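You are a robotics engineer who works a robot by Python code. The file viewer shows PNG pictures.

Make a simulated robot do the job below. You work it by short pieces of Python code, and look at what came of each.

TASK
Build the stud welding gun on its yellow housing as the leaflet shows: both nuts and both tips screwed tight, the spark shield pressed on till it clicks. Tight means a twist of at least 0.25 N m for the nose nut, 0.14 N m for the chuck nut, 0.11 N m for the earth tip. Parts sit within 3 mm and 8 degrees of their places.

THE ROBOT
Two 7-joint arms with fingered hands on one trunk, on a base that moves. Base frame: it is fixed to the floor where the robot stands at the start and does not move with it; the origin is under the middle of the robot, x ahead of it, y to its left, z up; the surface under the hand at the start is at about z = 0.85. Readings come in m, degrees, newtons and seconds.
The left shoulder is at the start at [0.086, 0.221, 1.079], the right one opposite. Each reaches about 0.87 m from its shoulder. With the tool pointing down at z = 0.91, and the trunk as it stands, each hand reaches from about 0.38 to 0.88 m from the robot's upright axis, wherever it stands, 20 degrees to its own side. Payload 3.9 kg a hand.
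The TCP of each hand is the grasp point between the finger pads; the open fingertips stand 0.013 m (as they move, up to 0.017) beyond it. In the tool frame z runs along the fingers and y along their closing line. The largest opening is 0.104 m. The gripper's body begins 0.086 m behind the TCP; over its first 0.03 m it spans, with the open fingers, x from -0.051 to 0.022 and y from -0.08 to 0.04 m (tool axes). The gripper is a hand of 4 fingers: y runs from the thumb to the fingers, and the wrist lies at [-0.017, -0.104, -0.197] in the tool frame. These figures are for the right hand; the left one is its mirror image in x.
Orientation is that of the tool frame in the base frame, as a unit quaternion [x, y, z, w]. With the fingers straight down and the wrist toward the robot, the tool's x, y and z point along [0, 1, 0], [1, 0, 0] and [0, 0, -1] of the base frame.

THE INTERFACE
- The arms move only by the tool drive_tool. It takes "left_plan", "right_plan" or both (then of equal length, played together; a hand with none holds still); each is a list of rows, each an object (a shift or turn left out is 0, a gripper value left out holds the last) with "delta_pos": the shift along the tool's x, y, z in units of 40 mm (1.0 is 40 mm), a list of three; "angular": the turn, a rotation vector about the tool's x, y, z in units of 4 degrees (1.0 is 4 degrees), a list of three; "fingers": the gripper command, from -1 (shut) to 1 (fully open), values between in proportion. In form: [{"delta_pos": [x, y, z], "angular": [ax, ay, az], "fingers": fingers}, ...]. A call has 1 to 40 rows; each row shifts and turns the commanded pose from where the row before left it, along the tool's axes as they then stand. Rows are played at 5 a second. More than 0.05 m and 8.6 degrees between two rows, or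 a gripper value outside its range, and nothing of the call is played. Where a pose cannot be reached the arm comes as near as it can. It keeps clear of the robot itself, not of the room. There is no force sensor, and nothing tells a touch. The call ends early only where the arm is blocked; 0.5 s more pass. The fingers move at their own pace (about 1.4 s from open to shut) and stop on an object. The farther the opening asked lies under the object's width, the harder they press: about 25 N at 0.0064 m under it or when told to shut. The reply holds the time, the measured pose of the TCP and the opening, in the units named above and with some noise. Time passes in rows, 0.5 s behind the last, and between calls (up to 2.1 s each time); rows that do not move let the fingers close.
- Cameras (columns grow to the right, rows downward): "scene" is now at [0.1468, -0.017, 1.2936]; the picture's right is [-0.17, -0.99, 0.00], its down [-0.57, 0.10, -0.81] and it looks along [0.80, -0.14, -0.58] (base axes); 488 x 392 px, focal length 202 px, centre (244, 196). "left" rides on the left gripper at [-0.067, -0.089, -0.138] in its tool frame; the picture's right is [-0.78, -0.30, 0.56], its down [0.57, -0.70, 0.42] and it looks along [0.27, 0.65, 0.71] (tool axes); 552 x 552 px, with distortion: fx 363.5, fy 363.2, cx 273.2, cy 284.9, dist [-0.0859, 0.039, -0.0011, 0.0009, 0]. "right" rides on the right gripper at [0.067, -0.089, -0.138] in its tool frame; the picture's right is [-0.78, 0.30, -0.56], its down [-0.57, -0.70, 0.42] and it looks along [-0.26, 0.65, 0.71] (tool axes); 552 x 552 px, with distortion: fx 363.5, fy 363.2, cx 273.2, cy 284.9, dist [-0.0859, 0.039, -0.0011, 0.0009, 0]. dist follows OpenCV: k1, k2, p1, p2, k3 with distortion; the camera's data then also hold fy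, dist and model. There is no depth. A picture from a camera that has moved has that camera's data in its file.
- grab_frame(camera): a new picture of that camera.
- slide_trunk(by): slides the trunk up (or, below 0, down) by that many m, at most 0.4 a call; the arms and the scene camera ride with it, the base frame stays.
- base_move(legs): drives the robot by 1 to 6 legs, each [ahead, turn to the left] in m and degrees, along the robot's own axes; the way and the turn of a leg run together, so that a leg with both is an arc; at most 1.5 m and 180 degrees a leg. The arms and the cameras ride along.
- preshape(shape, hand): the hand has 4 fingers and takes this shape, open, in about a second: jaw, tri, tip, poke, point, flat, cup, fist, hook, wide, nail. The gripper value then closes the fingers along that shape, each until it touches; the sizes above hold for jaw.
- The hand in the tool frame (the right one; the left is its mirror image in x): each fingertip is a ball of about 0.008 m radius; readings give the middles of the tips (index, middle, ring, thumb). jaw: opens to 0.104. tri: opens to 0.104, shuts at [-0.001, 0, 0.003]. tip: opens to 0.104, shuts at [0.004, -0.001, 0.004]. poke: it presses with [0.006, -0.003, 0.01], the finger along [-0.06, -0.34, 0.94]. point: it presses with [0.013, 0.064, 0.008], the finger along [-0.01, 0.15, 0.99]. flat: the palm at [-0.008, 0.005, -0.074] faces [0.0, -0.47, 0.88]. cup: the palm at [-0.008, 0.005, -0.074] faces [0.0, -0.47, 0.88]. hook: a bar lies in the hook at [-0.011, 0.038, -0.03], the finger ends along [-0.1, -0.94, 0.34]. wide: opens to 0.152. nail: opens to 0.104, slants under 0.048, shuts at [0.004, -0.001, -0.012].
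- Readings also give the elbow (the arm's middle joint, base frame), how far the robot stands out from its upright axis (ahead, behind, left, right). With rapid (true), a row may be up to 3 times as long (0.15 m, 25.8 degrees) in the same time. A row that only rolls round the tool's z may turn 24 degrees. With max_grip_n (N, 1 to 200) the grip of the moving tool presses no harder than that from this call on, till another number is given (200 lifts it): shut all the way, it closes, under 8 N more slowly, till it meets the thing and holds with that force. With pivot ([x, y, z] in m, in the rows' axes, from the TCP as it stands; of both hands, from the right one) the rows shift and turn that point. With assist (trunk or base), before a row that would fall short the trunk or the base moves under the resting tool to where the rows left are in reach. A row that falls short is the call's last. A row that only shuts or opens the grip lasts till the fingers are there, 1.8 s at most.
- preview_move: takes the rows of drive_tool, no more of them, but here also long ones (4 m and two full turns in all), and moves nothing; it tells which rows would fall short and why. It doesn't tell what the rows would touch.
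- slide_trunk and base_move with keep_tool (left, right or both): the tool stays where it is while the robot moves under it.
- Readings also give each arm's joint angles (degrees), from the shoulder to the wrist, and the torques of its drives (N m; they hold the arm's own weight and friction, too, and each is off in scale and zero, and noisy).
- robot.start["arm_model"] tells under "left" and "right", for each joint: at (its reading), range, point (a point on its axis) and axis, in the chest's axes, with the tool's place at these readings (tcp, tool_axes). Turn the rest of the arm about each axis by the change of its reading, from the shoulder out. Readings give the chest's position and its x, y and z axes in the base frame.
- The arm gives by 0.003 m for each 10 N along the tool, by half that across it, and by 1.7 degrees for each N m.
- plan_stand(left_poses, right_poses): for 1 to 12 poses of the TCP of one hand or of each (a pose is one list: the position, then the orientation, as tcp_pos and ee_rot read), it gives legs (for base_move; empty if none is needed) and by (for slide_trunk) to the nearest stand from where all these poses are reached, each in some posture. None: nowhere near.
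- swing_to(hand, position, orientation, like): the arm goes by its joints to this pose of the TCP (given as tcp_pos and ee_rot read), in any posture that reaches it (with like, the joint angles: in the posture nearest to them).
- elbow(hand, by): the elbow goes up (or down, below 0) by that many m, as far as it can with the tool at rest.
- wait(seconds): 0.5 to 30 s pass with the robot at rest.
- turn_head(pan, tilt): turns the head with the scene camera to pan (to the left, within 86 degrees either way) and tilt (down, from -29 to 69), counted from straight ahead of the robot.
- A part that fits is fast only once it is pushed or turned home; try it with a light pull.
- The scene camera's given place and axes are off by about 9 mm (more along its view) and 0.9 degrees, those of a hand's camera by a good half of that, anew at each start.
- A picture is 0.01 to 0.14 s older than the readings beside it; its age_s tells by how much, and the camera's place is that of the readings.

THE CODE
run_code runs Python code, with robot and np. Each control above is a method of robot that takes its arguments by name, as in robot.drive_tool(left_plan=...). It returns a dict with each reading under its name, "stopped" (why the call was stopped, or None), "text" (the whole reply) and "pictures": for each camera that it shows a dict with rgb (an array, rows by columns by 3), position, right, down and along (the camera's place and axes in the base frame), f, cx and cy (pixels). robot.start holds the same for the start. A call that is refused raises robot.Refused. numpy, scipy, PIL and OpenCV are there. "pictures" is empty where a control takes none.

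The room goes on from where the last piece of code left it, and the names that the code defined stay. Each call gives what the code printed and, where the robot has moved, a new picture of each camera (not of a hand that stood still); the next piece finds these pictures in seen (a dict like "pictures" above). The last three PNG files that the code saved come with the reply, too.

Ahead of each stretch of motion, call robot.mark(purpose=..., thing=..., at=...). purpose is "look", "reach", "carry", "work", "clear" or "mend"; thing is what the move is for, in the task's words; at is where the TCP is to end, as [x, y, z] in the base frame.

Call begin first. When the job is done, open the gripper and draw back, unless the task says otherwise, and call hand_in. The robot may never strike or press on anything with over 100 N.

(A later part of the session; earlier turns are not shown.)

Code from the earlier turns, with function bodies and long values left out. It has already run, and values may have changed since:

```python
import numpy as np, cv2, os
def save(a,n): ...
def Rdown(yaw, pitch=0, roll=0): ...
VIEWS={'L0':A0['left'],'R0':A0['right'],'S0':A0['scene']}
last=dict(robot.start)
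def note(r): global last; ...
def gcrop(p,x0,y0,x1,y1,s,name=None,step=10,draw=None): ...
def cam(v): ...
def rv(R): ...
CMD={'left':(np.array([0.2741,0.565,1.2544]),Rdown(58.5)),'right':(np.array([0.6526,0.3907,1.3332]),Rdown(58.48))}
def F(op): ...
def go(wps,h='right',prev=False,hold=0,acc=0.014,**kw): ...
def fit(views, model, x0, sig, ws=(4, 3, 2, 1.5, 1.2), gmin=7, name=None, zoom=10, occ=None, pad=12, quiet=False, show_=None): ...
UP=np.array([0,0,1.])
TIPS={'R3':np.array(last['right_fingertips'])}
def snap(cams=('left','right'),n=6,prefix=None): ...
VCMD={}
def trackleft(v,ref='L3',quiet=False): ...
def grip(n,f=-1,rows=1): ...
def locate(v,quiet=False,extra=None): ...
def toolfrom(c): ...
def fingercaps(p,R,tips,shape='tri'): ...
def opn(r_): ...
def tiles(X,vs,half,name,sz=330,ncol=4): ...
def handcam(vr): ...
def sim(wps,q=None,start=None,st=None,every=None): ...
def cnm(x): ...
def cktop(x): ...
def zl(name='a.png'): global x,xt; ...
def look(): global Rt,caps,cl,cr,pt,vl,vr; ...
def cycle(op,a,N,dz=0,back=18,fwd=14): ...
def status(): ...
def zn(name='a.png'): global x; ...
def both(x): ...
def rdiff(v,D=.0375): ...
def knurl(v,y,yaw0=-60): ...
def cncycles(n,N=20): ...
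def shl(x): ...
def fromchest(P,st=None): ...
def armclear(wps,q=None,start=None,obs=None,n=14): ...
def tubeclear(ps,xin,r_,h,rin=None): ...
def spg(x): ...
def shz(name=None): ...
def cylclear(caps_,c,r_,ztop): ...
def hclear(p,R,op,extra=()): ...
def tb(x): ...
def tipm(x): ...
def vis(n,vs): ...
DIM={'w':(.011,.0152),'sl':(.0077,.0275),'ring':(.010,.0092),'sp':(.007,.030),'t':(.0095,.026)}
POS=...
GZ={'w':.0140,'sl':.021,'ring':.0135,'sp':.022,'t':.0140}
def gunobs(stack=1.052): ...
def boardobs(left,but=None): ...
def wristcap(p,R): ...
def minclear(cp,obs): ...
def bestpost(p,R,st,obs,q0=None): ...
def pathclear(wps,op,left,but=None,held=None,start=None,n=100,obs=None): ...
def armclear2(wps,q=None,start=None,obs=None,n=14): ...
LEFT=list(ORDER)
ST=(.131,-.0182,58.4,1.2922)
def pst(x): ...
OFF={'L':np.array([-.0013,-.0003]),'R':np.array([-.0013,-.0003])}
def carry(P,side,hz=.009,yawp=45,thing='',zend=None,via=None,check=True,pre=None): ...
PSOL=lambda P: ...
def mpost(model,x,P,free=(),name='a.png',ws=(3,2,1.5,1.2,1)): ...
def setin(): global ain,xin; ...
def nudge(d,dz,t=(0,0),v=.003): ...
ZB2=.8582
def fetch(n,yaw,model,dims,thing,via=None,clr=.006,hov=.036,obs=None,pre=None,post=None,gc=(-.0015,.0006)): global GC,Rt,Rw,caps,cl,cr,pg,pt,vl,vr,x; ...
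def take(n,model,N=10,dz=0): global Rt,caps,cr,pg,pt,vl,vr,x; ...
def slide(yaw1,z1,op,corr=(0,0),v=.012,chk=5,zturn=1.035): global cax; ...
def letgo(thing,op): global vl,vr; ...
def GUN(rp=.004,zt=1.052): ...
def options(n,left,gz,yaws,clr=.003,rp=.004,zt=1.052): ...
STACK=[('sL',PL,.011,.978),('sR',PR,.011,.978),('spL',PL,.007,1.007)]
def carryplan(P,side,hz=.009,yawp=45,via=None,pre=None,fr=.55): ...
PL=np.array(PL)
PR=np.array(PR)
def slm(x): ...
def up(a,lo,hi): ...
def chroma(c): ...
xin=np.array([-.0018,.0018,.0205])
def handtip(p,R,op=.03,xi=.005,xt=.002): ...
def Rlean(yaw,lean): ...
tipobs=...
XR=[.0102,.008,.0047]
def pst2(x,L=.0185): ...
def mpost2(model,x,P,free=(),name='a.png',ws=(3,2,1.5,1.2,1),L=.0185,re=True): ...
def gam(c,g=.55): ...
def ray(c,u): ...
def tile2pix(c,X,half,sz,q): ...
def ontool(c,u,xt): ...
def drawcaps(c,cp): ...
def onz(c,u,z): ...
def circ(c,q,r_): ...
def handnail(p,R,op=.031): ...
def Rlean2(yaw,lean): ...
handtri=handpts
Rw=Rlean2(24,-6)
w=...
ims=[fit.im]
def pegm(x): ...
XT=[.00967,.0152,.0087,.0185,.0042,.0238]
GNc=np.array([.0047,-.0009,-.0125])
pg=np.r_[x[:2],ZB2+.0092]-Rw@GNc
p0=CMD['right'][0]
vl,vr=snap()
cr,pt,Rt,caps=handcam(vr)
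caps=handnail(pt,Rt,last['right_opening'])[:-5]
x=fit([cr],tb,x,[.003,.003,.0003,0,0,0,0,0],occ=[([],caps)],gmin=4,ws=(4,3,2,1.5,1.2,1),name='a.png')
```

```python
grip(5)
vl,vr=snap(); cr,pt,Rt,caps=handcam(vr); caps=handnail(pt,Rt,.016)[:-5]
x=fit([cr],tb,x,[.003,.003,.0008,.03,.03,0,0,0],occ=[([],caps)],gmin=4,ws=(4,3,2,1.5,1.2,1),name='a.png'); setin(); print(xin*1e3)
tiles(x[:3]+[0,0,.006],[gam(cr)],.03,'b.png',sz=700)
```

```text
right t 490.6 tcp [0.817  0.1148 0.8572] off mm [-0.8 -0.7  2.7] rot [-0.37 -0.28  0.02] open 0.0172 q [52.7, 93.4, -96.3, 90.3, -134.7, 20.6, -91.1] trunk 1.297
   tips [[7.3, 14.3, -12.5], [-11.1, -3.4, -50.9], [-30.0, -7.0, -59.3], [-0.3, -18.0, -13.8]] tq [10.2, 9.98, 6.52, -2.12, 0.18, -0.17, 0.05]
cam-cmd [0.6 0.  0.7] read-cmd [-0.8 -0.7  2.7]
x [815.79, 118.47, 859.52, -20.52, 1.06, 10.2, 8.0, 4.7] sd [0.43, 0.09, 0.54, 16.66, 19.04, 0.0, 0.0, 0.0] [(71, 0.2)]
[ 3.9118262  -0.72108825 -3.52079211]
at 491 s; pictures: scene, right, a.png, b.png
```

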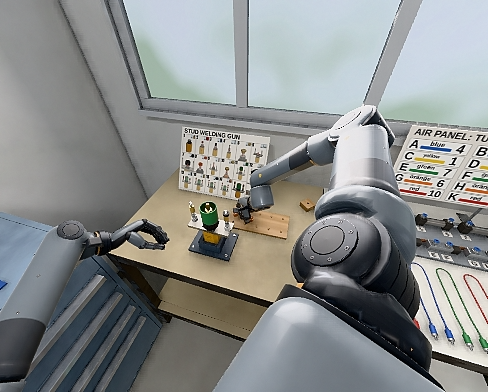

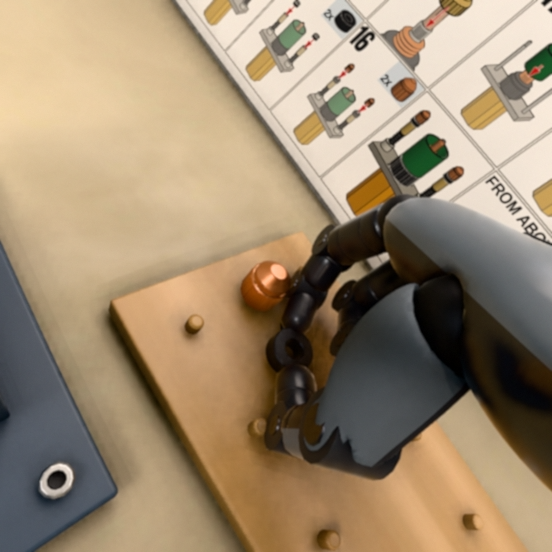

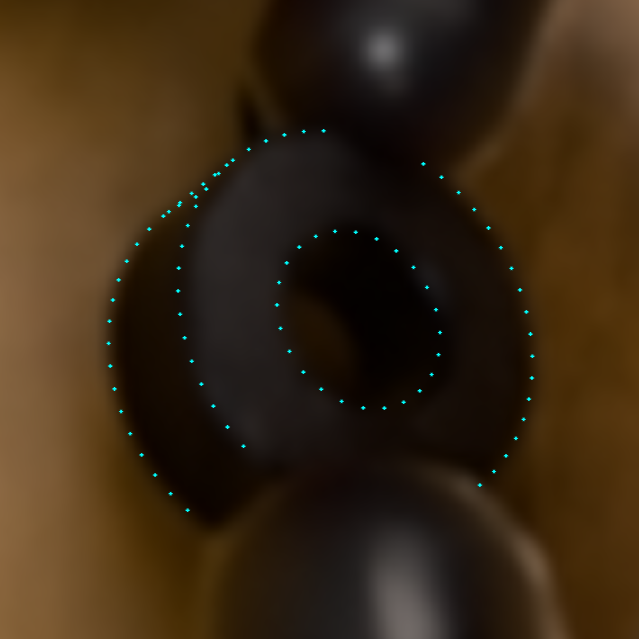

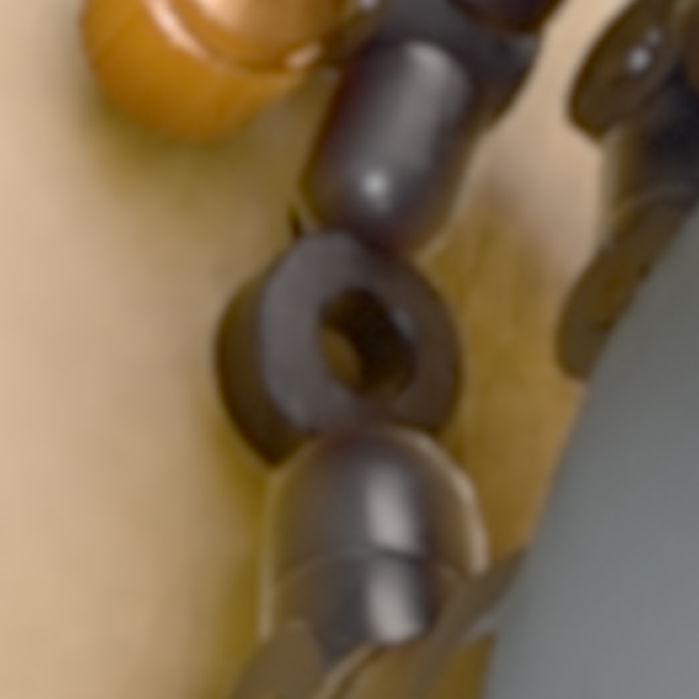

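```python
LEFT.remove('ring2')
robot.mark(purpose='carry',thing='black ring',at=[.695,.272,1.035])
p0,R0=CMD['right']
go([dict(p=p0+[0,0,.016],R=R0,v=.007)])
vl,vr=snap(); cr,pt,Rt,caps=handcam(vr); caps=handnail(pt,Rt,.016)[:-5]
x0=x.copy(); x0[:3]=pt+Rt@xin
x=fit([cr],tb,x0,[.002,.002,.001,.06,.06,0,0,0],occ=[([],caps)],gmin=4,ws=(4,3,2,1.5,1.2,1),name='a.png'); setin(); print(xin*1e3)
tiles(x[:3]+[0,0,.006],[gam(cr)],.03,'b.png',sz=700)
```

```text
right t 491.5 tcp [0.8167 0.1155 0.8714] off mm [-1.1  0.   0.9] rot [-0.17 -0.41  0.01] open 0.016 q [54.3, 95.8, -96.6, 92.2, -131.6, 21.2, -94.4] trunk 1.297
   tips [[7.3, 14.3, -12.5], [-11.1, -1.7, -55.4], [-29.5, -4.4, -63.2], [1.1, -17.7, -13.8]] tq [9.84, 9.94, 6.33, -1.97, 0.28, -0.23, 0.03]
cam-cmd [ 0.5 -0.2  2.3] read-cmd [-1.1  0.   0.9]
x [814.87, 118.39, 875.59, 14.05, 8.73, 10.2, 8.0, 4.7] sd [0.46, 0.09, 0.55, 19.39, 18.08, 0.0, 0.0, 0.0] [(76, 0.16)]
[ 4.23133975 -1.58188649 -3.64081976]
at 492 s; pictures: scene, right, a.png, b.png
```

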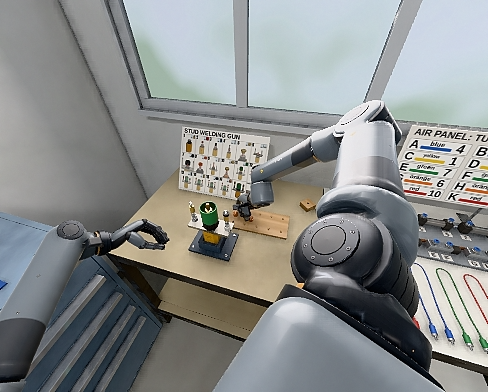

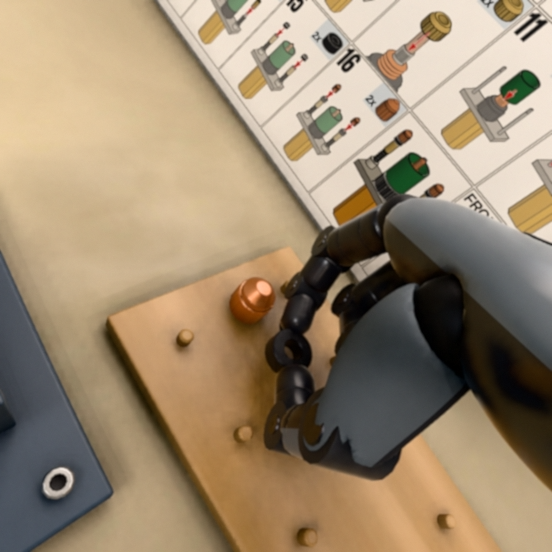

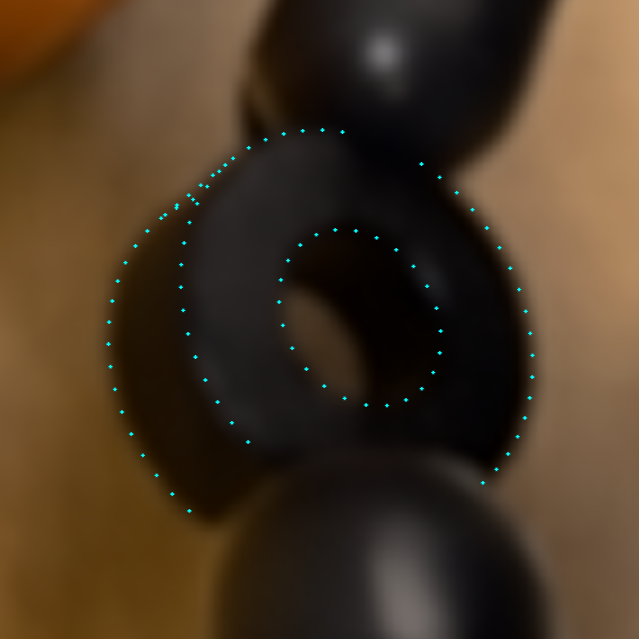

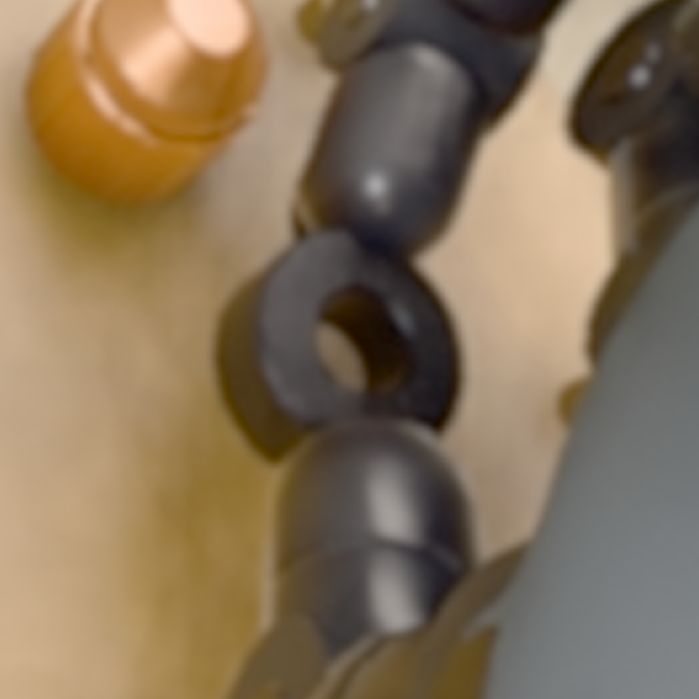

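```python
for yw in (-10,0,10,20,30,40,50,62):
    s=''
    for zb in (1.046,1.040,1.034):
        R=Rlean2(yw,-6); p=np.r_[PL[:2],zb]-R@xin; o=hclear(p,R,.017); o2=hclear(p,R,.027)
        s+='  z%.3f sh %.1f/%.1f ch %.1f PL %.1f'%(zb,o['shield']*1e3,o2['shield']*1e3,o2['chuck']*1e3,o['PL']*1e3)
    print(yw,s)
```

```text
-10   z1.046 sh 16.3/16.3 ch 10.9 PL 4.0  z1.040 sh 10.3/10.3 ch 8.5 PL 3.6  z1.034 sh 4.4/4.4 ch 7.9 PL 3.6
0   z1.046 sh 16.5/16.5 ch 14.0 PL 4.0  z1.040 sh 10.5/10.5 ch 12.0 PL 3.6  z1.034 sh 4.5/4.5 ch 11.2 PL 3.6
10   z1.046 sh 17.0/17.0 ch 18.9 PL 4.0  z1.040 sh 11.1/11.1 ch 17.3 PL 3.6  z1.034 sh 5.4/5.4 ch 15.8 PL 3.6
20   z1.046 sh 14.4/15.1 ch 24.9 PL 4.0  z1.040 sh 10.9/11.7 ch 23.6 PL 3.6  z1.034 sh 8.7/8.7 ch 21.6 PL 3.6
30   z1.046 sh 9.9/9.9 ch 22.4 PL 4.0  z1.040 sh 5.4/5.4 ch 21.7 PL 3.6  z1.034 sh 2.4/2.3 ch 18.4 PL 3.6
40   z1.046 sh 7.1/6.9 ch 15.0 PL 4.0  z1.040 sh 1.5/1.1 ch 15.0 PL 3.6  z1.034 sh -3.2/-4.1 ch 11.9 PL 3.6
50   z1.046 sh 5.8/5.6 ch 8.4 PL 4.0  z1.040 sh -0.1/-0.3 ch 8.4 PL 3.6  z1.034 sh -5.8/-6.3 ch 6.9 PL 3.6
62   z1.046 sh 5.7/4.3 ch 3.0 PL 4.0  z1.040 sh -0.3/-1.3 ch 2.9 PL 3.6  z1.034 sh -6.3/-6.3 ch 2.1 PL 3.6
at 492 s; pictures: none, as the robot has not moved
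```

```python
p0,R0=CMD['right']; Rp=Rlean2(32,-6); ph=np.r_[PL[:2]-OFF['L']*.6,PL[2]+.0085]-Rp@xin
w=[dict(p=p0+[0,0,.022],R=R0,v=.02,r=.01),dict(p=p0+[.002,-.008,.11],R=R0,r=.04),dict(p=np.r_[.785,.16,1.078],R=Rlean2(28,-6),r=.05),dict(p=np.r_[ph[:2]+[.004,0],1.08],R=Rp,r=.018),dict(p=ph,R=Rp,v=.012)]
o=gunobs()[:2]+[('PL',PL,.004,1.052),('PR',PR,.004,1.052)]+STACK+gunobs()[4:]+tipobs
sim(w+[dict(p=ph-[0,0,.02],R=Rp)]); cc=pathclear(w,.017,LEFT,obs=o); ac=armclear2(w,obs=o[:4]+STACK); print(cc,ac)
assert min(v for k,v in cc.items() if k[0]!='t')>6 and ac>10
r=go(w)
SHAPE='nail'
def stereo(vl,vr,quiet=False,shape='tri'):
    cl=trackleft(vl,quiet=quiet); cr=locate(vr,quiet=quiet); pt,Rt=toolfrom(cr)
    print('tool-cmd',np.round((pt-VCMD[vr][0])*1e3,2),np.round(np.degrees(rv(Rt@VCMD[vr][1].T)),2))
    return cl,cr,pt,Rt,(handnail(pt,Rt,.017)[:-5] if SHAPE=='nail' else fingercaps(pt,Rt,TIPS[vr],shape))
x,d,t,dz=mpost2(tb,x,PL)
```

```text
end q [  65   96  -76  111 -117   52 -107] least margin 31 j2 at 31/72 max err 0.0000 min|q6| 20
{'shield': 22, 'chuck': 24, 'PL': 12, 'PR': 18, 'sR': 26, 'spR': 16, 'slR': 14, 'slL': 29, 'rR': 12, 'plate': 27, 't1b': 6, 't1m': 6, 't1c': 7, 't2b': 11, 't2m': 12, 't2c': 13, 'leaf': 66} 67
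right t 494.5 tcp [0.697  0.2715 1.0572] off mm [-2.2  2.   0.9] rot [-0.01 -0.02 -0.11] open 0.0155 q [75.5, 97.4, -85.0, 112.0, -114.6, 52.3, -106.4] trunk 1.2968
   tips [[8.4, 12.9, -12.3], [-11.1, -1.7, -55.4], [-29.5, -4.4, -63.2], [1.1, -17.7, -13.8]] tq [11.16, 5.31, 8.52, -1.52, 0.21, -0.37, 0.06]
tool-cmd [-1.33  0.34  0.48] [-0.03 -0.18 -0.29]
joint [ 694.48  272.37 1061.02] tilt [ 0.17 -0.63] in tool [ 4.31 -1.63 -3.79]
lateral [0.47 0.72] -> off [-0.35  0.71] tilt [ 1.45 -1.04] dz [9.07 9.11] target [694.52 271.68] [1051.96 1051.9 ]
at 495 s; pictures: scene, right, a.png
```

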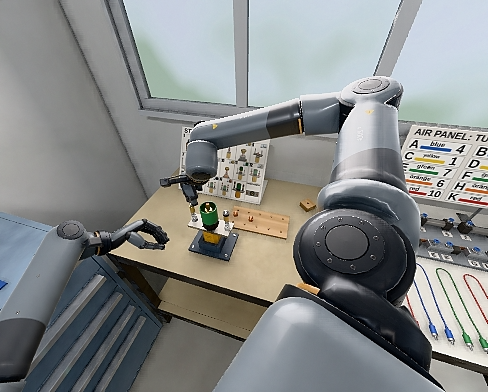

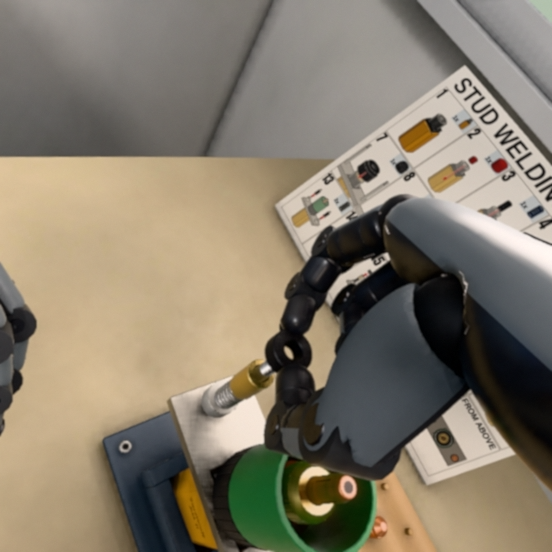

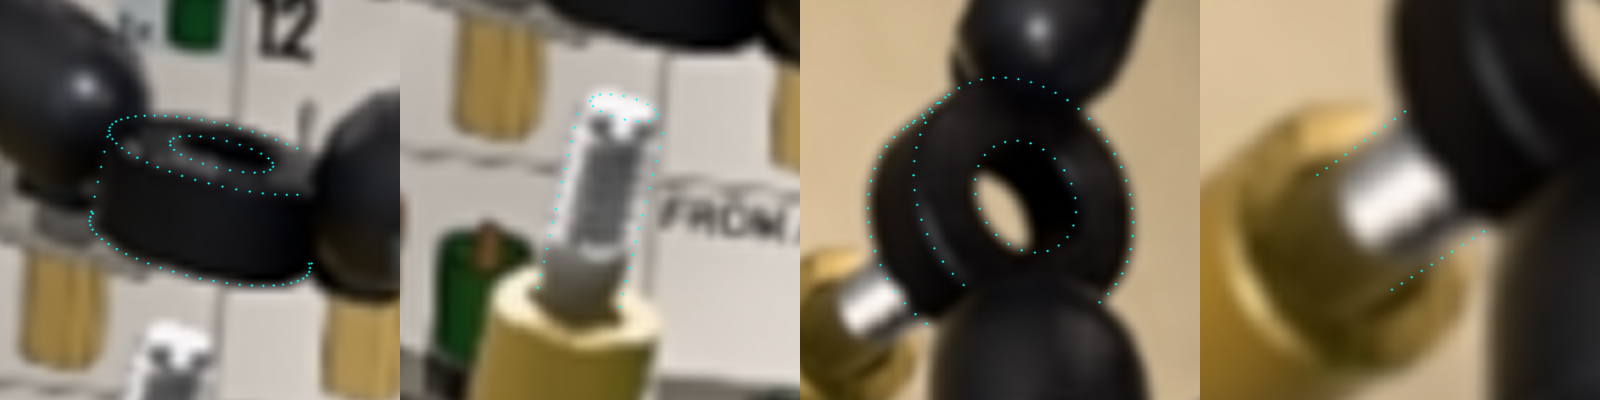

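```python
nudge(np.array([0,.0006]),.0062)
x,d,t,dz=mpost2(tb,x,PL)
```

```text
right t 495.6 tcp [0.6969 0.2702 1.0505] off mm [-2.3  1.3  0.4] rot [-0.01 -0.02 -0.11] open 0.0155 q [74.9, 97.2, -85.2, 112.1, -115.4, 51.7, -105.8] trunk 1.2968
   tips [[8.4, 12.9, -12.3], [-11.1, -1.7, -55.4], [-29.5, -4.4, -63.2], [1.1, -17.7, -13.8]] tq [11.12, 5.1, 8.45, -2.04, 0.22, -0.42, -0.03]
tool-cmd [-1.41 -0.19  0.41] [-0.06 -0.21 -0.3 ]
joint [ 694.02  271.21 1055.11] tilt [ 1.   -0.65] in tool [ 4.51 -1.97 -4.13]
lateral [-1.2  -0.44] -> off [-1.72 -0.45] tilt [ 1.67 -0.85] dz [4.48 3.23] target [694.67 271.68] [1050.6 1051.9]
at 496 s; pictures: scene, right, a.png
```

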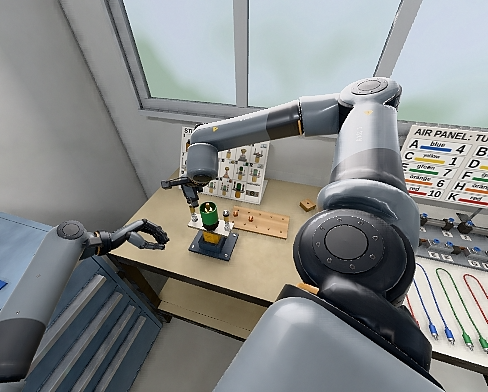

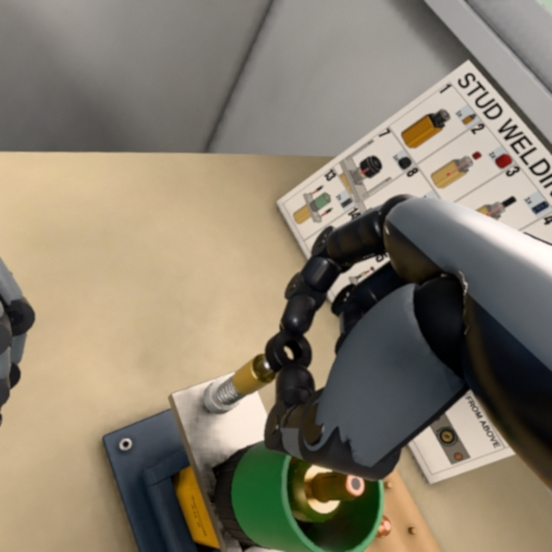

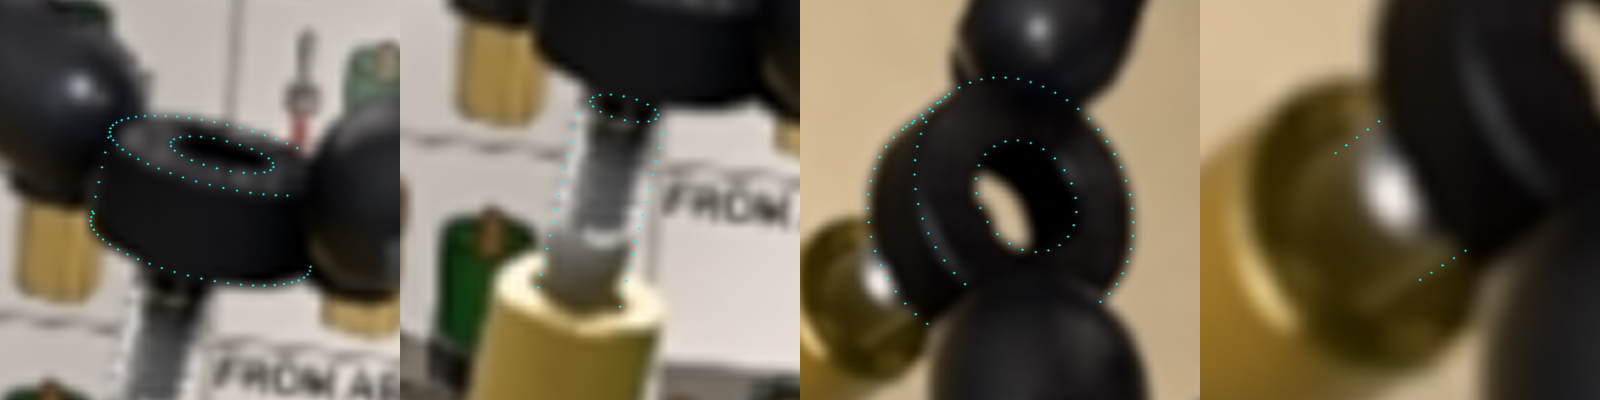

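```python
nudge(np.array([-.001,-.0003]),.002)
x,d,t,dz=mpost2(tb,x,PL)
```

```text
right t 496.3 tcp [0.6987 0.27   1.0484] off mm [-1.5  0.8  0.3] rot [-0.01 -0.02 -0.11] open 0.0155 q [74.6, 96.9, -85.3, 111.7, -115.6, 51.4, -105.8] trunk 1.2968
   tips [[8.4, 12.9, -12.3], [-11.1, -1.7, -55.4], [-29.5, -4.4, -63.2], [1.1, -17.7, -13.8]] tq [11.26, 5.25, 8.65, -1.6, 0.13, -0.39, 0.09]
tool-cmd [-0.89 -0.23 -0.07] [-0.07 -0.22 -0.29]
joint [ 695.62  271.49 1052.57] tilt [ 0.52 -0.81] in tool [ 4.48 -1.89 -4.07]
lateral [-0.32 -0.14] -> off [-0.42 -0.14] tilt [ 1.43 -0.84] dz [0.65 0.64] target [695.32 271.63] [1051.9 1051.9]
at 496 s; pictures: scene, a.png
```

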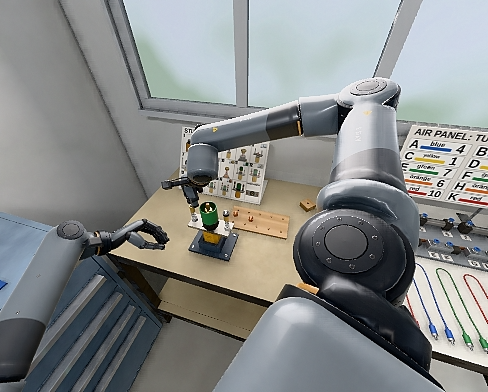

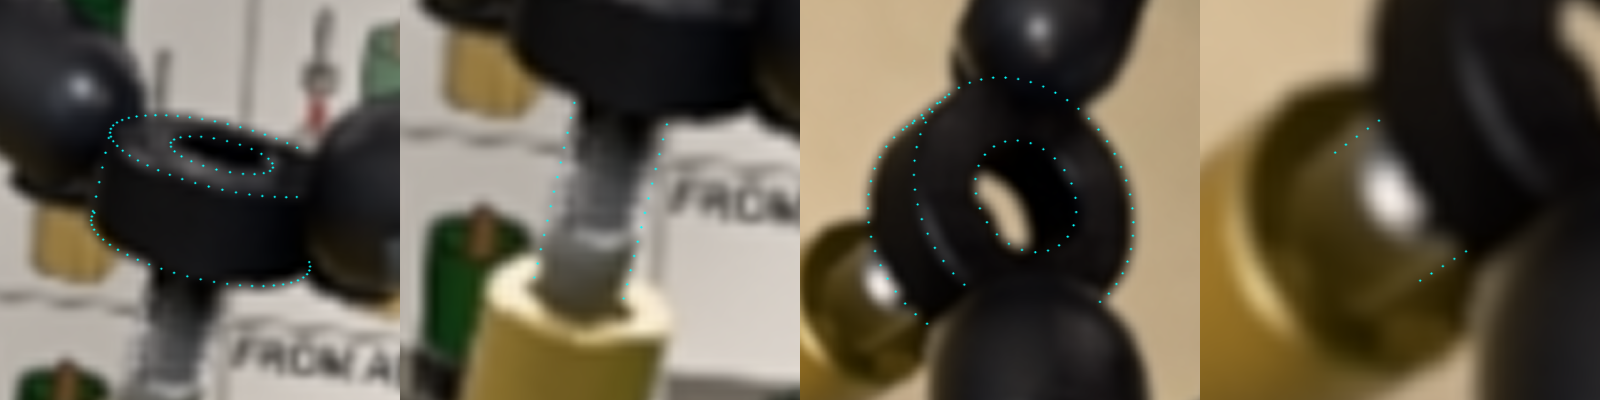

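```python
nudge(np.array([-.0002,-.0001]),.0065,v=.0025)
x,d,t,dz=mpost2(tb,x,PL)
```

```text
right t 497.3 tcp [0.6988 0.2701 1.0423] off mm [-1.6  0.8  0.7] rot [-0.01 -0.02 -0.11] open 0.0155 q [74.0, 96.3, -85.5, 111.4, -116.4, 50.9, -105.1] trunk 1.2968
   tips [[8.4, 12.9, -12.3], [-11.1, -1.7, -55.4], [-29.5, -4.4, -63.2], [1.1, -17.7, -13.8]] tq [11.27, 5.48, 8.64, -1.85, 0.21, -0.39, 0.1]
tool-cmd [-0.77 -0.14 -0.47] [ 0.03 -0.25 -0.23]
joint [ 695.6   271.65 1046.02] tilt [ 0.78 -0.85] in tool [ 4.68 -2.19 -4.4 ]
lateral [ 0.26 -0.16] -> off [ 0.84 -0.15] tilt [-0.96 -0.61] dz [-5.84 -5.88] target [694.78 271.8 ] [1051.9 1051.9]
at 497 s; pictures: scene, right, a.png
```

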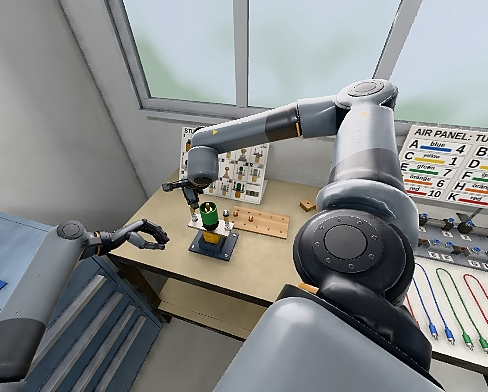

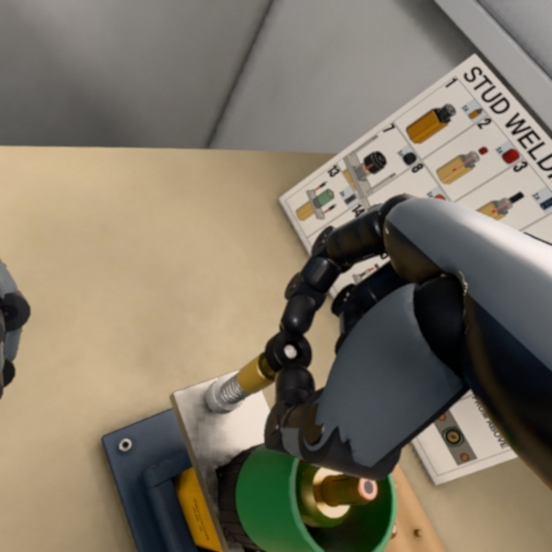

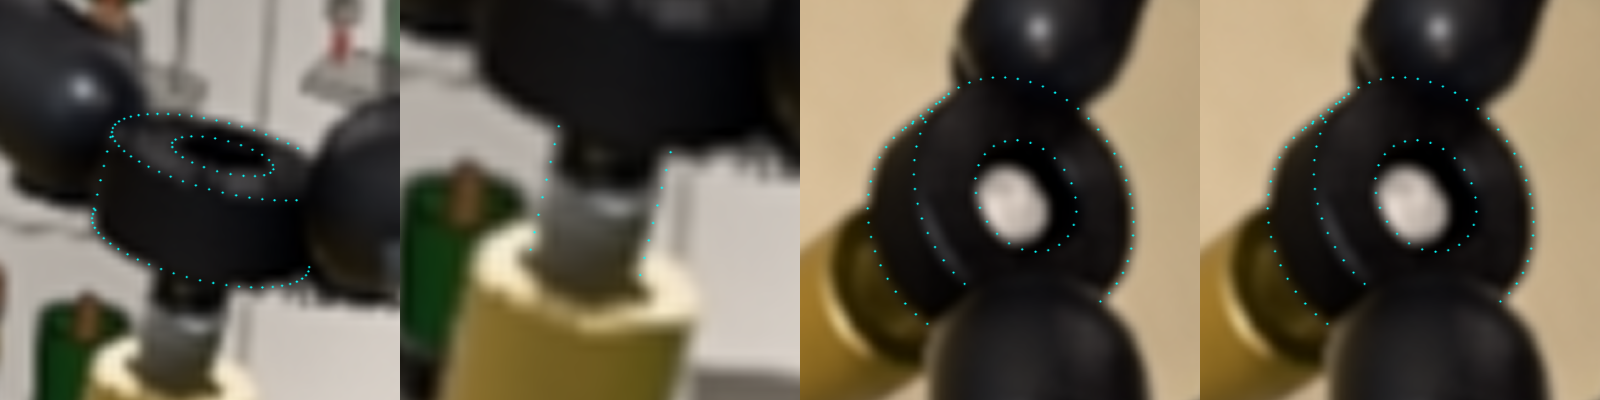

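```python
r=slide(17,1.0305,.026,v=.008,zturn=1.0305,chk=5)
look(); status()
if abs((pt-CMD['right'][0])[2])<.0018: letgo('black ring',.026)
```

```text
clear 8.2 open {'shield': np.float64(8.7), 'chuck': np.float64(21.2), 'PL': np.float64(6.4), 'PR': np.float64(81.5)}
end q [  71   92  -81  111 -122   63  -88] least margin 32 j4 at 28/48 max err 0.0000 min|q6| 51
right t 498.2 tcp [0.6968 0.2701 1.0305] off mm [-2.8  1.7  0. ] rot [ 0.28 -0.55  0.13] open 0.0155 q [73.7, 91.6, -84.5, 112.0, -122.7, 62.6, -86.3] trunk 1.2965
   tips [[8.4, 12.9, -12.3], [-11.1, -1.7, -55.4], [-29.5, -4.4, -63.2], [1.1, -17.7, -13.8]] tq [12.39, 5.45, 8.5, -1.67, -0.02, -0.05, 0.07]
tool-cmd [-1.51  0.91 -0.63] [ 0.19 -0.61 -0.  ]
  t 498.2 tips x [  8.4 -11.1   1.1] y [ 12.9  -1.7 -17.7] yaw lag -0.00 tq [-1.67, -0.02, -0.05, 0.07] dz -0.6
at 500 s; pictures: scene, right, a.png
```

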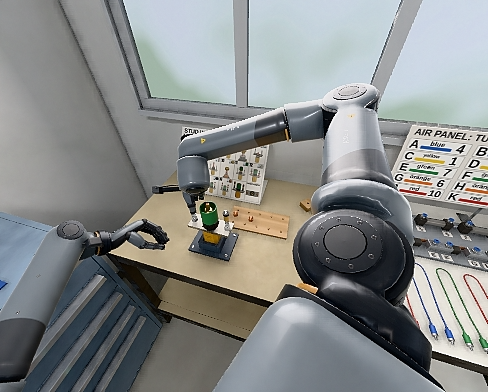

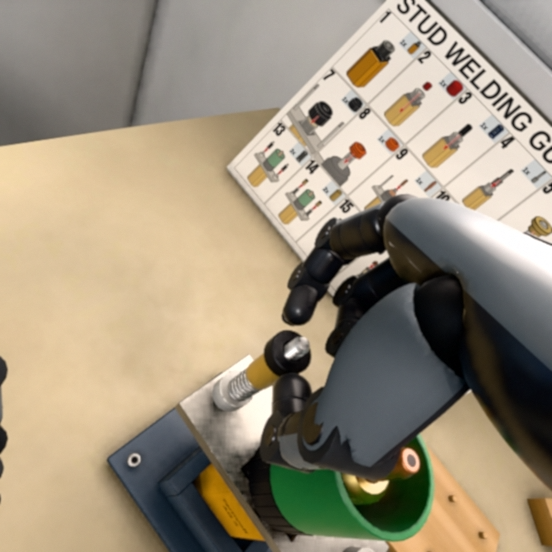

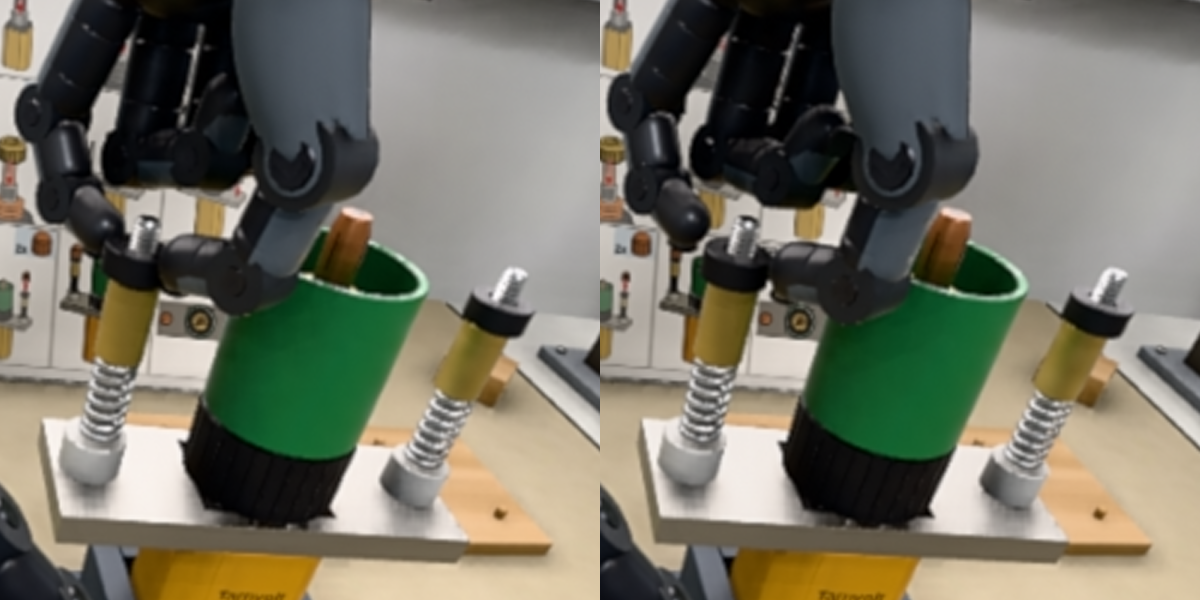

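```python
STACK.append(('rL',PL,.0104,1.041))
POS['t1']=(.8272,.1495); DIM['t']=(.0097,.0245); GZ['t']=.0152
handpts=handtri
options('t1',LEFT,GZ['t'],[-100,-80,30,40,45,50,55,60,70],clr=.005)
options('t2',LEFT,GZ['t'],[-90,-60,0,10,20,30,45],clr=.005)
for n,yws in (('t1',(45,50,55,60)),('t2',(10,20,30,45))):
  for yw in yws:
    R=Rdown(yw); p=np.r_[POS[n],ZB2+GZ['t']]
    sim([dict(p=np.r_[.77,.2,1.09],R=Rdown(30),r=.04),dict(p=p+[0,0,.1],R=R,r=.03),dict(p=p,R=R)])
```

```text
t1 -100 board 5 peg gun 70 shield margin 26 arm 43 elbow z 1.25; arm range [(np.float64(1.27), 45), (np.float64(1.25), 42), (np.float64(1.22), 38), (np.float64(1.2), 33), (np.float64(1.17), 25)]
t1 -80 board 4 peg gun 34 shield margin 32 arm 25 elbow z 1.27; arm range [(np.float64(1.3), 27), (np.float64(1.27), 25), (np.float64(1.24), 22), (np.float64(1.2), 18), (np.float64(1.16), 9)]
t1 30 board 1 peg gun -3 shield margin 38 arm 38 elbow z 1.29; arm range [(np.float64(1.37), 38), (np.float64(1.33), 38), (np.float64(1.29), 38), (np.float64(1.22), 38), (np.float64(1.09), 38)]
t1 40 board 4 peg gun 2 rR margin 46 arm 56 elbow z 1.33; arm range [(np.float64(1.15), 56), (np.float64(1.25), 56), (np.float64(1.3), 56), (np.float64(1.33), 56), (np.float64(1.36), 56)]
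t1 45 board 5 peg gun 5 rR margin 28 arm 65 elbow z 1.33; arm range [(np.float64(1.2), 65), (np.float64(1.27), 65), (np.float64(1.31), 65), (np.float64(1.35), 65), (np.float64(1.36), 65)]
t1 50 board 6 peg gun 11 rR 
t1 55 board 5 peg gun 18 rR 
t1 60 board 4 peg gun 26 rR 
t1 70 board 4 peg gun 42 plate 
t2 -90 board 6 peg gun 27 shield margin 33 arm 30 elbow z 1.30; arm range [(np.float64(1.32), 30), (np.float64(1.29), 30), (np.float64(1.26), 30), (np.float64(1.21), 30)]
t2 -60 board 8 peg gun -6 shield margin 40 arm -4 elbow z 1.31; arm range [(np.float64(1.35), -4), (np.float64(1.31), -4), (np.float64(1.26), -4), (np.float64(1.21), -4), (np.float64(1.13), -4)]
t2 0 board 12 peg gun 3 rR margin 28 arm 29 elbow z 1.35; arm range [(np.float64(1.37), 29), (np.float64(1.34), 29), (np.float64(1.31), 29), (np.float64(1.26), 29), (np.float64(1.15), 29)]
t2 10 board 14 peg gun -2 rR margin 26 arm 47 elbow z 1.31; arm range [(np.float64(1.37), 47), (np.float64(1.34), 47), (np.float64(1.31), 47), (np.float64(1.25), 47), (np.float64(1.11), 47)]
t2 20 board 11 peg gun 3 rR margin 28 arm 65 elbow z 1.30; arm range [(np.float64(1.37), 65), (np.float64(1.34), 65), (np.float64(1.31), 65), (np.float64(1.19), 65)]
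t2 30 board 8 peg gun 17 rR margin 35 arm 82 elbow z 1.28; arm range [(np.float64(1.37), 82), (np.float64(1.35), 83), (np.float64(1.32), 82), (np.float64(1.25), 82), (np.float64(1.1), 82)]
t2 45 board 5 peg gun 42 plate margin 36 arm 108 elbow z 1.35; arm range [(np.float64(1.25), 108), (np.float64(1.32), 108), (np.float64(1.34), 108), (np.float64(1.36), 108)]
end q [  52   92  -96   83  -97   10 -150] least margin 14 j7 at 24/36 max err 0.0000 min|q6| 10
end q [  28   92  -68   82  -87   13 -170] least margin 2 j7 at 35/36 max err 0.0156 min|q6| 13
end q [   1   90  -34   82  -95   19 -172] least margin 0 j7 at 23/36 max err 0.1401 min|q6| 18
end q [  68   97 -115   85  -93    4 -165] least margin 7 j7 at 35/36 max err 0.0707 min|q6| 4
end q [  53   98  -94  100 -138   39  -79] least margin 26 j5 at 35/36 max err 0.0000 min|q6| 39
end q [  52  100  -94  100 -139   31  -87] least margin 25 j5 at 35/36 max err 0.0000 min|q6| 31
end q [  51  101  -95   98 -137   22  -98] least margin 27 j5 at 35/36 max err 0.0000 min|q6| 22
end q [  51  101 -101   91 -104    4 -144] least margin 3 j7 at 25/36 max err 0.0000 min|q6| 4
at 500 s; pictures: none, as the robot has not moved
```

```python
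def nails(p,R,op):
    h=op/2+.008; o=[]
    for t,s in (([.0095,h,.004],1),([-.011,h,.004],1),([0,-h,.003],-1)):
        t=np.array(t)
        for dy,dz in ((.0035,.009),(.007,.004)): o.append((p+R@(t+[-.0035,s*dy,dz]),p+R@(t+[.0035,s*dy,dz]),.0012))
    return o
def pegs(but): return [('peg',c_,.0033,ZB2+.006) for n,c_,r_,z_ in boardobs(LEFT,but) if n=='peg']
POS['ring2']=(.8142,.1178)
for n,yws in (('t1',(-130,-120,-110,-100,-90,-80,-70,-65,-60)),('t2',(-100,-90,-80,-70,15,20,25,30,35))):
  for yw in yws:
    R=Rdown(yw); p=np.r_[POS[n],ZB2+GZ['t']]-R@[-.0015,.0008,0]; op=opn(.0097+.0045); cp=handpts(p,R,op)
    a=minclear(cp+nails(p,R,op),pegs(n)+[o for o in boardobs(LEFT,n) if o[0]!='peg']); b=minclear(cp+wristcap(p,R),GUN()); o=bestpost(p,R,ST,GUN()); bb=max(o,key=lambda t:t[0])
    print(n,yw,'op %.4f board %.1f %s gun %d %s margin %d arm %d'%(op,a[0]*1e3,a[1],b[0]*1e3,b[1],bb[0],bb[1]*1e3))
```

```text
Traceback (most recent call last):
  File "code275", line 12, in <module>
    a=minclear(cp+nails(p,R,op),pegs(n)+[o for o in boardobs(LEFT,n) if o[0]!='peg']); b=minclear(cp+wristcap(p,R),GUN()); o=bestpost(p,R,ST,GUN()); bb=max(o,key=lambda t:t[0])
                                                                                                                                                        ~~~^^^^^^^^^^^^^^^^^^^^^
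ValueError: max() iterable argument is empty
at 500 s; pictures: none, as the robot has not moved
```

```python
for n,yws in (('t1',(-120,-110,-100,-90,-80,-70,-65,-60)),('t2',(-100,-90,-80,-70,15,20,25,30,35))):
  for yw in yws:
    R=Rdown(yw); p=np.r_[POS[n],ZB2+GZ['t']]-R@[-.0015,.0008,0]; op=opn(.0097+.0045); cp=handpts(p,R,op)
    a=minclear(cp+nails(p,R,op),pegs(n)+[o for o in boardobs(LEFT,n) if o[0]!='peg']); b=minclear(cp+wristcap(p,R),GUN()); o=bestpost(p,R,ST,GUN()); bb=max(o,key=lambda t:t[0]) if o else (0,0)
    print(n,yw,'op %.4f board %.1f %s gun %d %s margin %d arm %d'%(op,a[0]*1e3,a[1],b[0]*1e3,b[1],bb[0],bb[1]*1e3))
```

```text
t1 -120 op 0.0236 board 4.1 peg gun 67 plate margin 8 arm 43
t1 -110 op 0.0236 board 5.1 peg gun 69 plate margin 22 arm 47
t1 -100 op 0.0236 board 3.1 peg gun 70 shield margin 26 arm 43
t1 -90 op 0.0236 board 1.5 peg gun 52 shield margin 29 arm 37
t1 -80 op 0.0236 board 1.8 peg gun 34 shield margin 32 arm 25
t1 -70 op 0.0236 board 4.7 peg gun 17 shield margin 35 arm 16
t1 -65 op 0.0236 board 3.1 peg gun 8 shield margin 37 arm 11
t1 -60 op 0.0236 board 1.6 peg gun 0 shield margin 38 arm 3
t2 -100 op 0.0236 board 6.0 peg gun 45 shield margin 31 arm 48
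t2 -90 op 0.0236 board 5.7 peg gun 27 shield margin 33 arm 30
t2 -80 op 0.0236 board 7.7 peg gun 12 shield margin 36 arm 15
t2 -70 op 0.0236 board 11.1 peg gun 0 shield margin 38 arm 3
t2 15 op 0.0236 board 12.2 peg gun -1 rR margin 27 arm 56
t2 20 op 0.0236 board 10.6 peg gun 3 rR margin 28 arm 65
t2 25 op 0.0236 board 9.1 peg gun 9 rR margin 31 arm 74
t2 30 op 0.0236 board 7.9 peg gun 17 rR margin 35 arm 82
t2 35 op 0.0236 board 6.8 peg gun 26 rR margin 40 arm 91
at 500 s; pictures: none, as the robot has not moved
```

```python
p0,R0=CMD['right']
handpts=handnail
w=[dict(p=p0+[0,0,.04],R=R0,v=.025,r=.012),dict(p=np.r_[.725,.25,1.10],R=Rdown(0),v=.04)]
sim(w); print(pathclear(w,.026,LEFT,obs=GUN()))
handpts=handtri
Rw=Rdown(-102); GC=np.array([-.0015,.0008,0]); pg=np.r_[POS['t1'],ZB2+GZ['t']]-Rw@GC
w2=[dict(p=np.r_[.80,.185,1.07],R=Rdown(-50),r=.05,f=F(.0236)),dict(p=pg+[0,0,.10],R=Rw,r=.035),dict(p=pg+[0,0,.034],R=Rw,v=.025)]
sim(w+w2+[dict(p=pg,R=Rw)]); o=GUN()+boardobs(LEFT,'t1')
cc=pathclear(w2,.104,LEFT,obs=o,start=(w[-1]['p'],w[-1]['R'])); ac=armclear2(w+w2+[dict(p=pg,R=Rw)],obs=GUN()); print(cc,ac)
r=go(w+w2+[dict(p=pg,R=Rw)],prev=True)
```

```text
end q [  80   91  -80  107 -115   84  -85] least margin 31 j6 at 23/24 max err 0.0000 min|q6| 63
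{'shield': 8, 'chuck': 21, 'PL': 6, 'spL': 30, 'slL': 7, 'rL': 0, 'leaf': 306}
end q [ 59  54 -86  31 -91  96 -32] least margin 11 j6 at 52/72 max err 0.0000 min|q6| 63
{'shield': 27, 'chuck': 29, 'PL': 31, 'rL': 37, 't2': 14, 'peg': 37, 'leaf': 92} 40
PREVIEW 22 rows: every row is in reach
right fingertips at the last pose, as now bent (base frame): [[0.832, 0.13, 0.885], [0.818, 0.158, 0.921], [0.8, 0.164, 0.928], [0.832, 0.173, 0.887]]
at 500 s; pictures: scene
```

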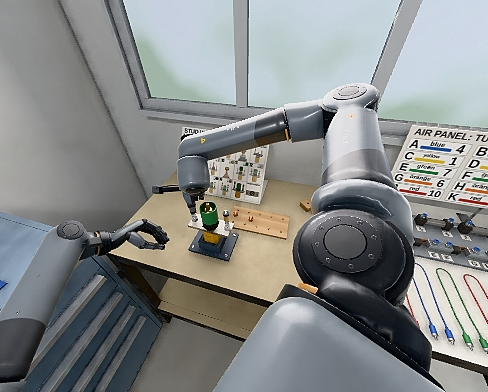

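```python
r=go(w)
robot.mark(purpose='reach',thing='earth tip',at=pg.tolist())
r=note(robot.preshape(shape='tri',hand='right')); SHAPE='tri'
r=go(w2)
vl,vr=snap(); cr,pt,Rt,caps=handcam(vr)
x=fit([cr],tipm,np.r_[POS['t1'],ZB2,0,0,XT],[.003,.003,.0003,0,0]+[0]*6,occ=[([],caps)],gmin=4,ws=(5,3,2,1.5,1.2,1),name='a.png')
save(gcrop(VIEWS[vl],250,60,500,310,2.4),'b.png')
```

```text
right t 501.4 tcp [0.7238 0.2502 1.1007] off mm [-1.2  0.2  0.7] rot [-0.08 -0.08  0.  ] open 0.0257 q [80.2, 90.5, -80.4, 107.1, -115.6, 84.0, -84.0] trunk 1.2965
   tips [[9.2, 20.1, -11.1], [-11.0, -4.4, -45.3], [-30.6, -7.0, -54.0], [0.1, -22.2, -12.9]] tq [13.17, 4.72, 8.71, -1.81, -0.09, -0.07, 0.12]
right t 506.5 tcp [0.8278 0.1525 0.9094] off mm [-1.   2.5  2. ] rot [ 0.23 -0.02  0.18] open 0.0246 q [59.8, 59.5, -82.5, 38.9, -93.6, 99.1, -29.1] trunk 1.2987
   tips [[8.4, 19.2, 3.8], [-11.0, 18.6, 3.8], [-30.6, -7.0, -54.0], [0.3, -20.9, 3.6]] tq [16.11, 10.3, 4.87, -2.05, 0.42, 0.51, 0.13]
cam-cmd [-1.1  1.8  0.3] read-cmd [-1.   2.5  2. ]
x [827.38, 148.07, 858.22, 0.0, 0.0, 9.67, 15.2, 8.7, 18.5, 4.2, 23.8] sd [0.14, 0.14, 0.29, 0.0, 0.0, 0.0, 0.0, 0.0, 0.0, 0.0, 0.0] [(80, 0.22)]
at 507 s; pictures: scene, right, a.png, b.png
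```

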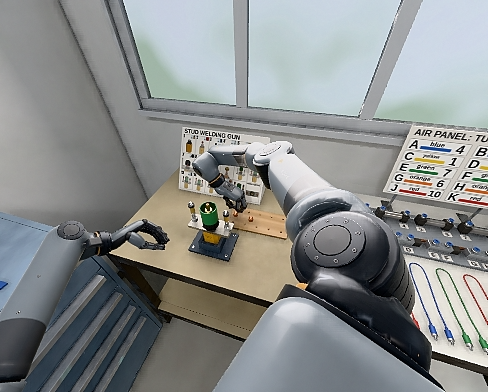

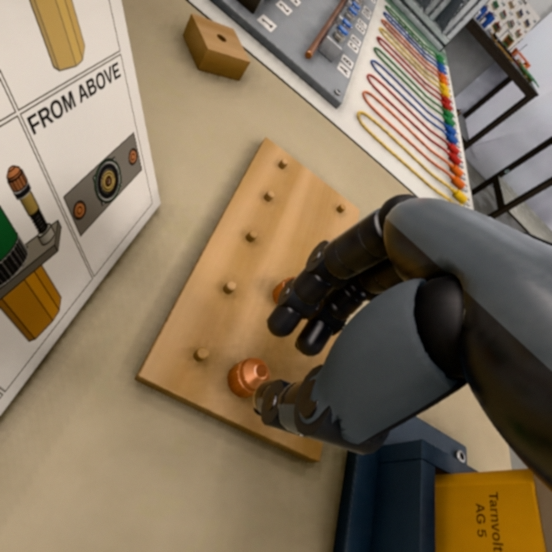

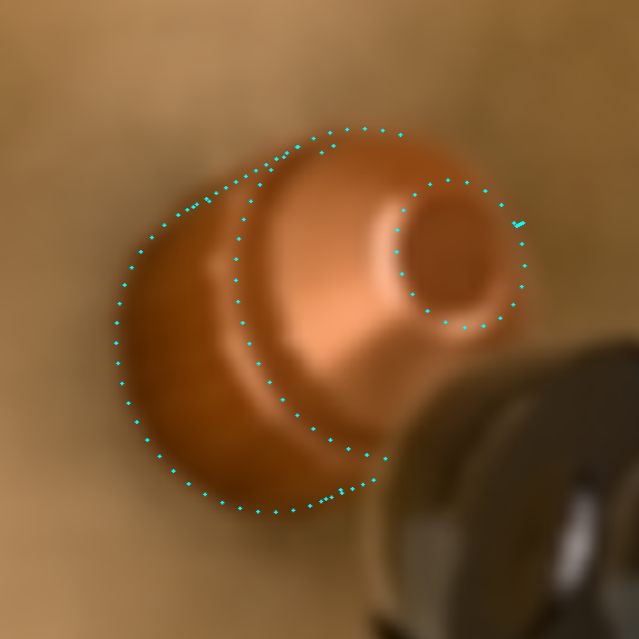

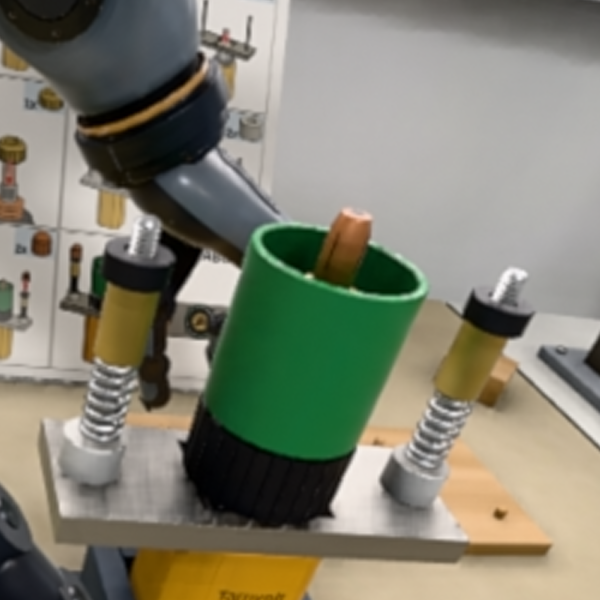

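```python
GZ['t']=.0146
take('t1',tipm,N=12)
x0=x.copy(); x0[2]+=.0015
xx=fit([cr],tipm,x0,[.002,.002,.002,.03,.03]+[0]*6,occ=[([],caps)],name='b.png',gmin=4,ws=(3,2,1.5,1.2)); print(Rt.T@(xx[:3]-pt)*1e3)
```

```text
right t 507.8 tcp [0.8279 0.1497 0.874 ] off mm [-1.1  1.2  1.2] rot [ 0.23 -0.02  0.18] open 0.0246 q [57.7, 54.2, -82.8, 31.3, -93.8, 96.0, -31.4] trunk 1.2987
   tips [[8.4, 19.2, 3.8], [-11.0, 18.6, 3.8], [-30.6, -7.0, -54.0], [0.3, -20.9, 3.6]] tq [16.48, 9.33, 3.72, -2.47, 0.33, 0.48, 0.01]
right t 508.9 tcp [0.828  0.15   0.8741] off mm [-1.   1.5  1.3] rot [ 0.23 -0.02  0.18] open 0.012 q [57.7, 54.3, -82.8, 31.4, -93.8, 96.0, -31.4] trunk 1.2987
   tips [[8.1, 11.5, 4.5], [-11.1, 12.9, 3.7], [-30.4, -7.6, -55.9], [-0.6, -15.7, 3.1]] tq [16.4, 9.82, 3.7, -2.75, 0.32, 0.62, 0.06]
(array([-0.00239929, -0.00013313,  0.00376667]), np.float64(0.015670508935175756))
cam-cmd [-2.1  1.6  1.1] read-cmd [-1.   1.5  1.3]
x [826.54, 147.45, 858.2, 16.07, 14.66, 9.67, 15.2, 8.7, 18.5, 4.2, 23.8] sd [0.2, 0.3, 0.29, 7.79, 12.55, 0.0, 0.0, 0.0, 0.0, 0.0, 0.0] [(61, 0.32)]
xin [-2.15210136  1.60234659 15.41045058]
x [827.01, 147.63, 859.16, 19.26, 32.26, 9.67, 15.2, 8.7, 18.5, 4.2, 23.8] sd [0.58, 0.62, 1.14, 9.47, 14.73, 0.0, 0.0, 0.0, 0.0, 0.0, 0.0] [(60, 0.3)]
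[-1.73661952  1.32516759 14.4534992 ]
at 509 s; pictures: scene, right, a.png, b.png
```

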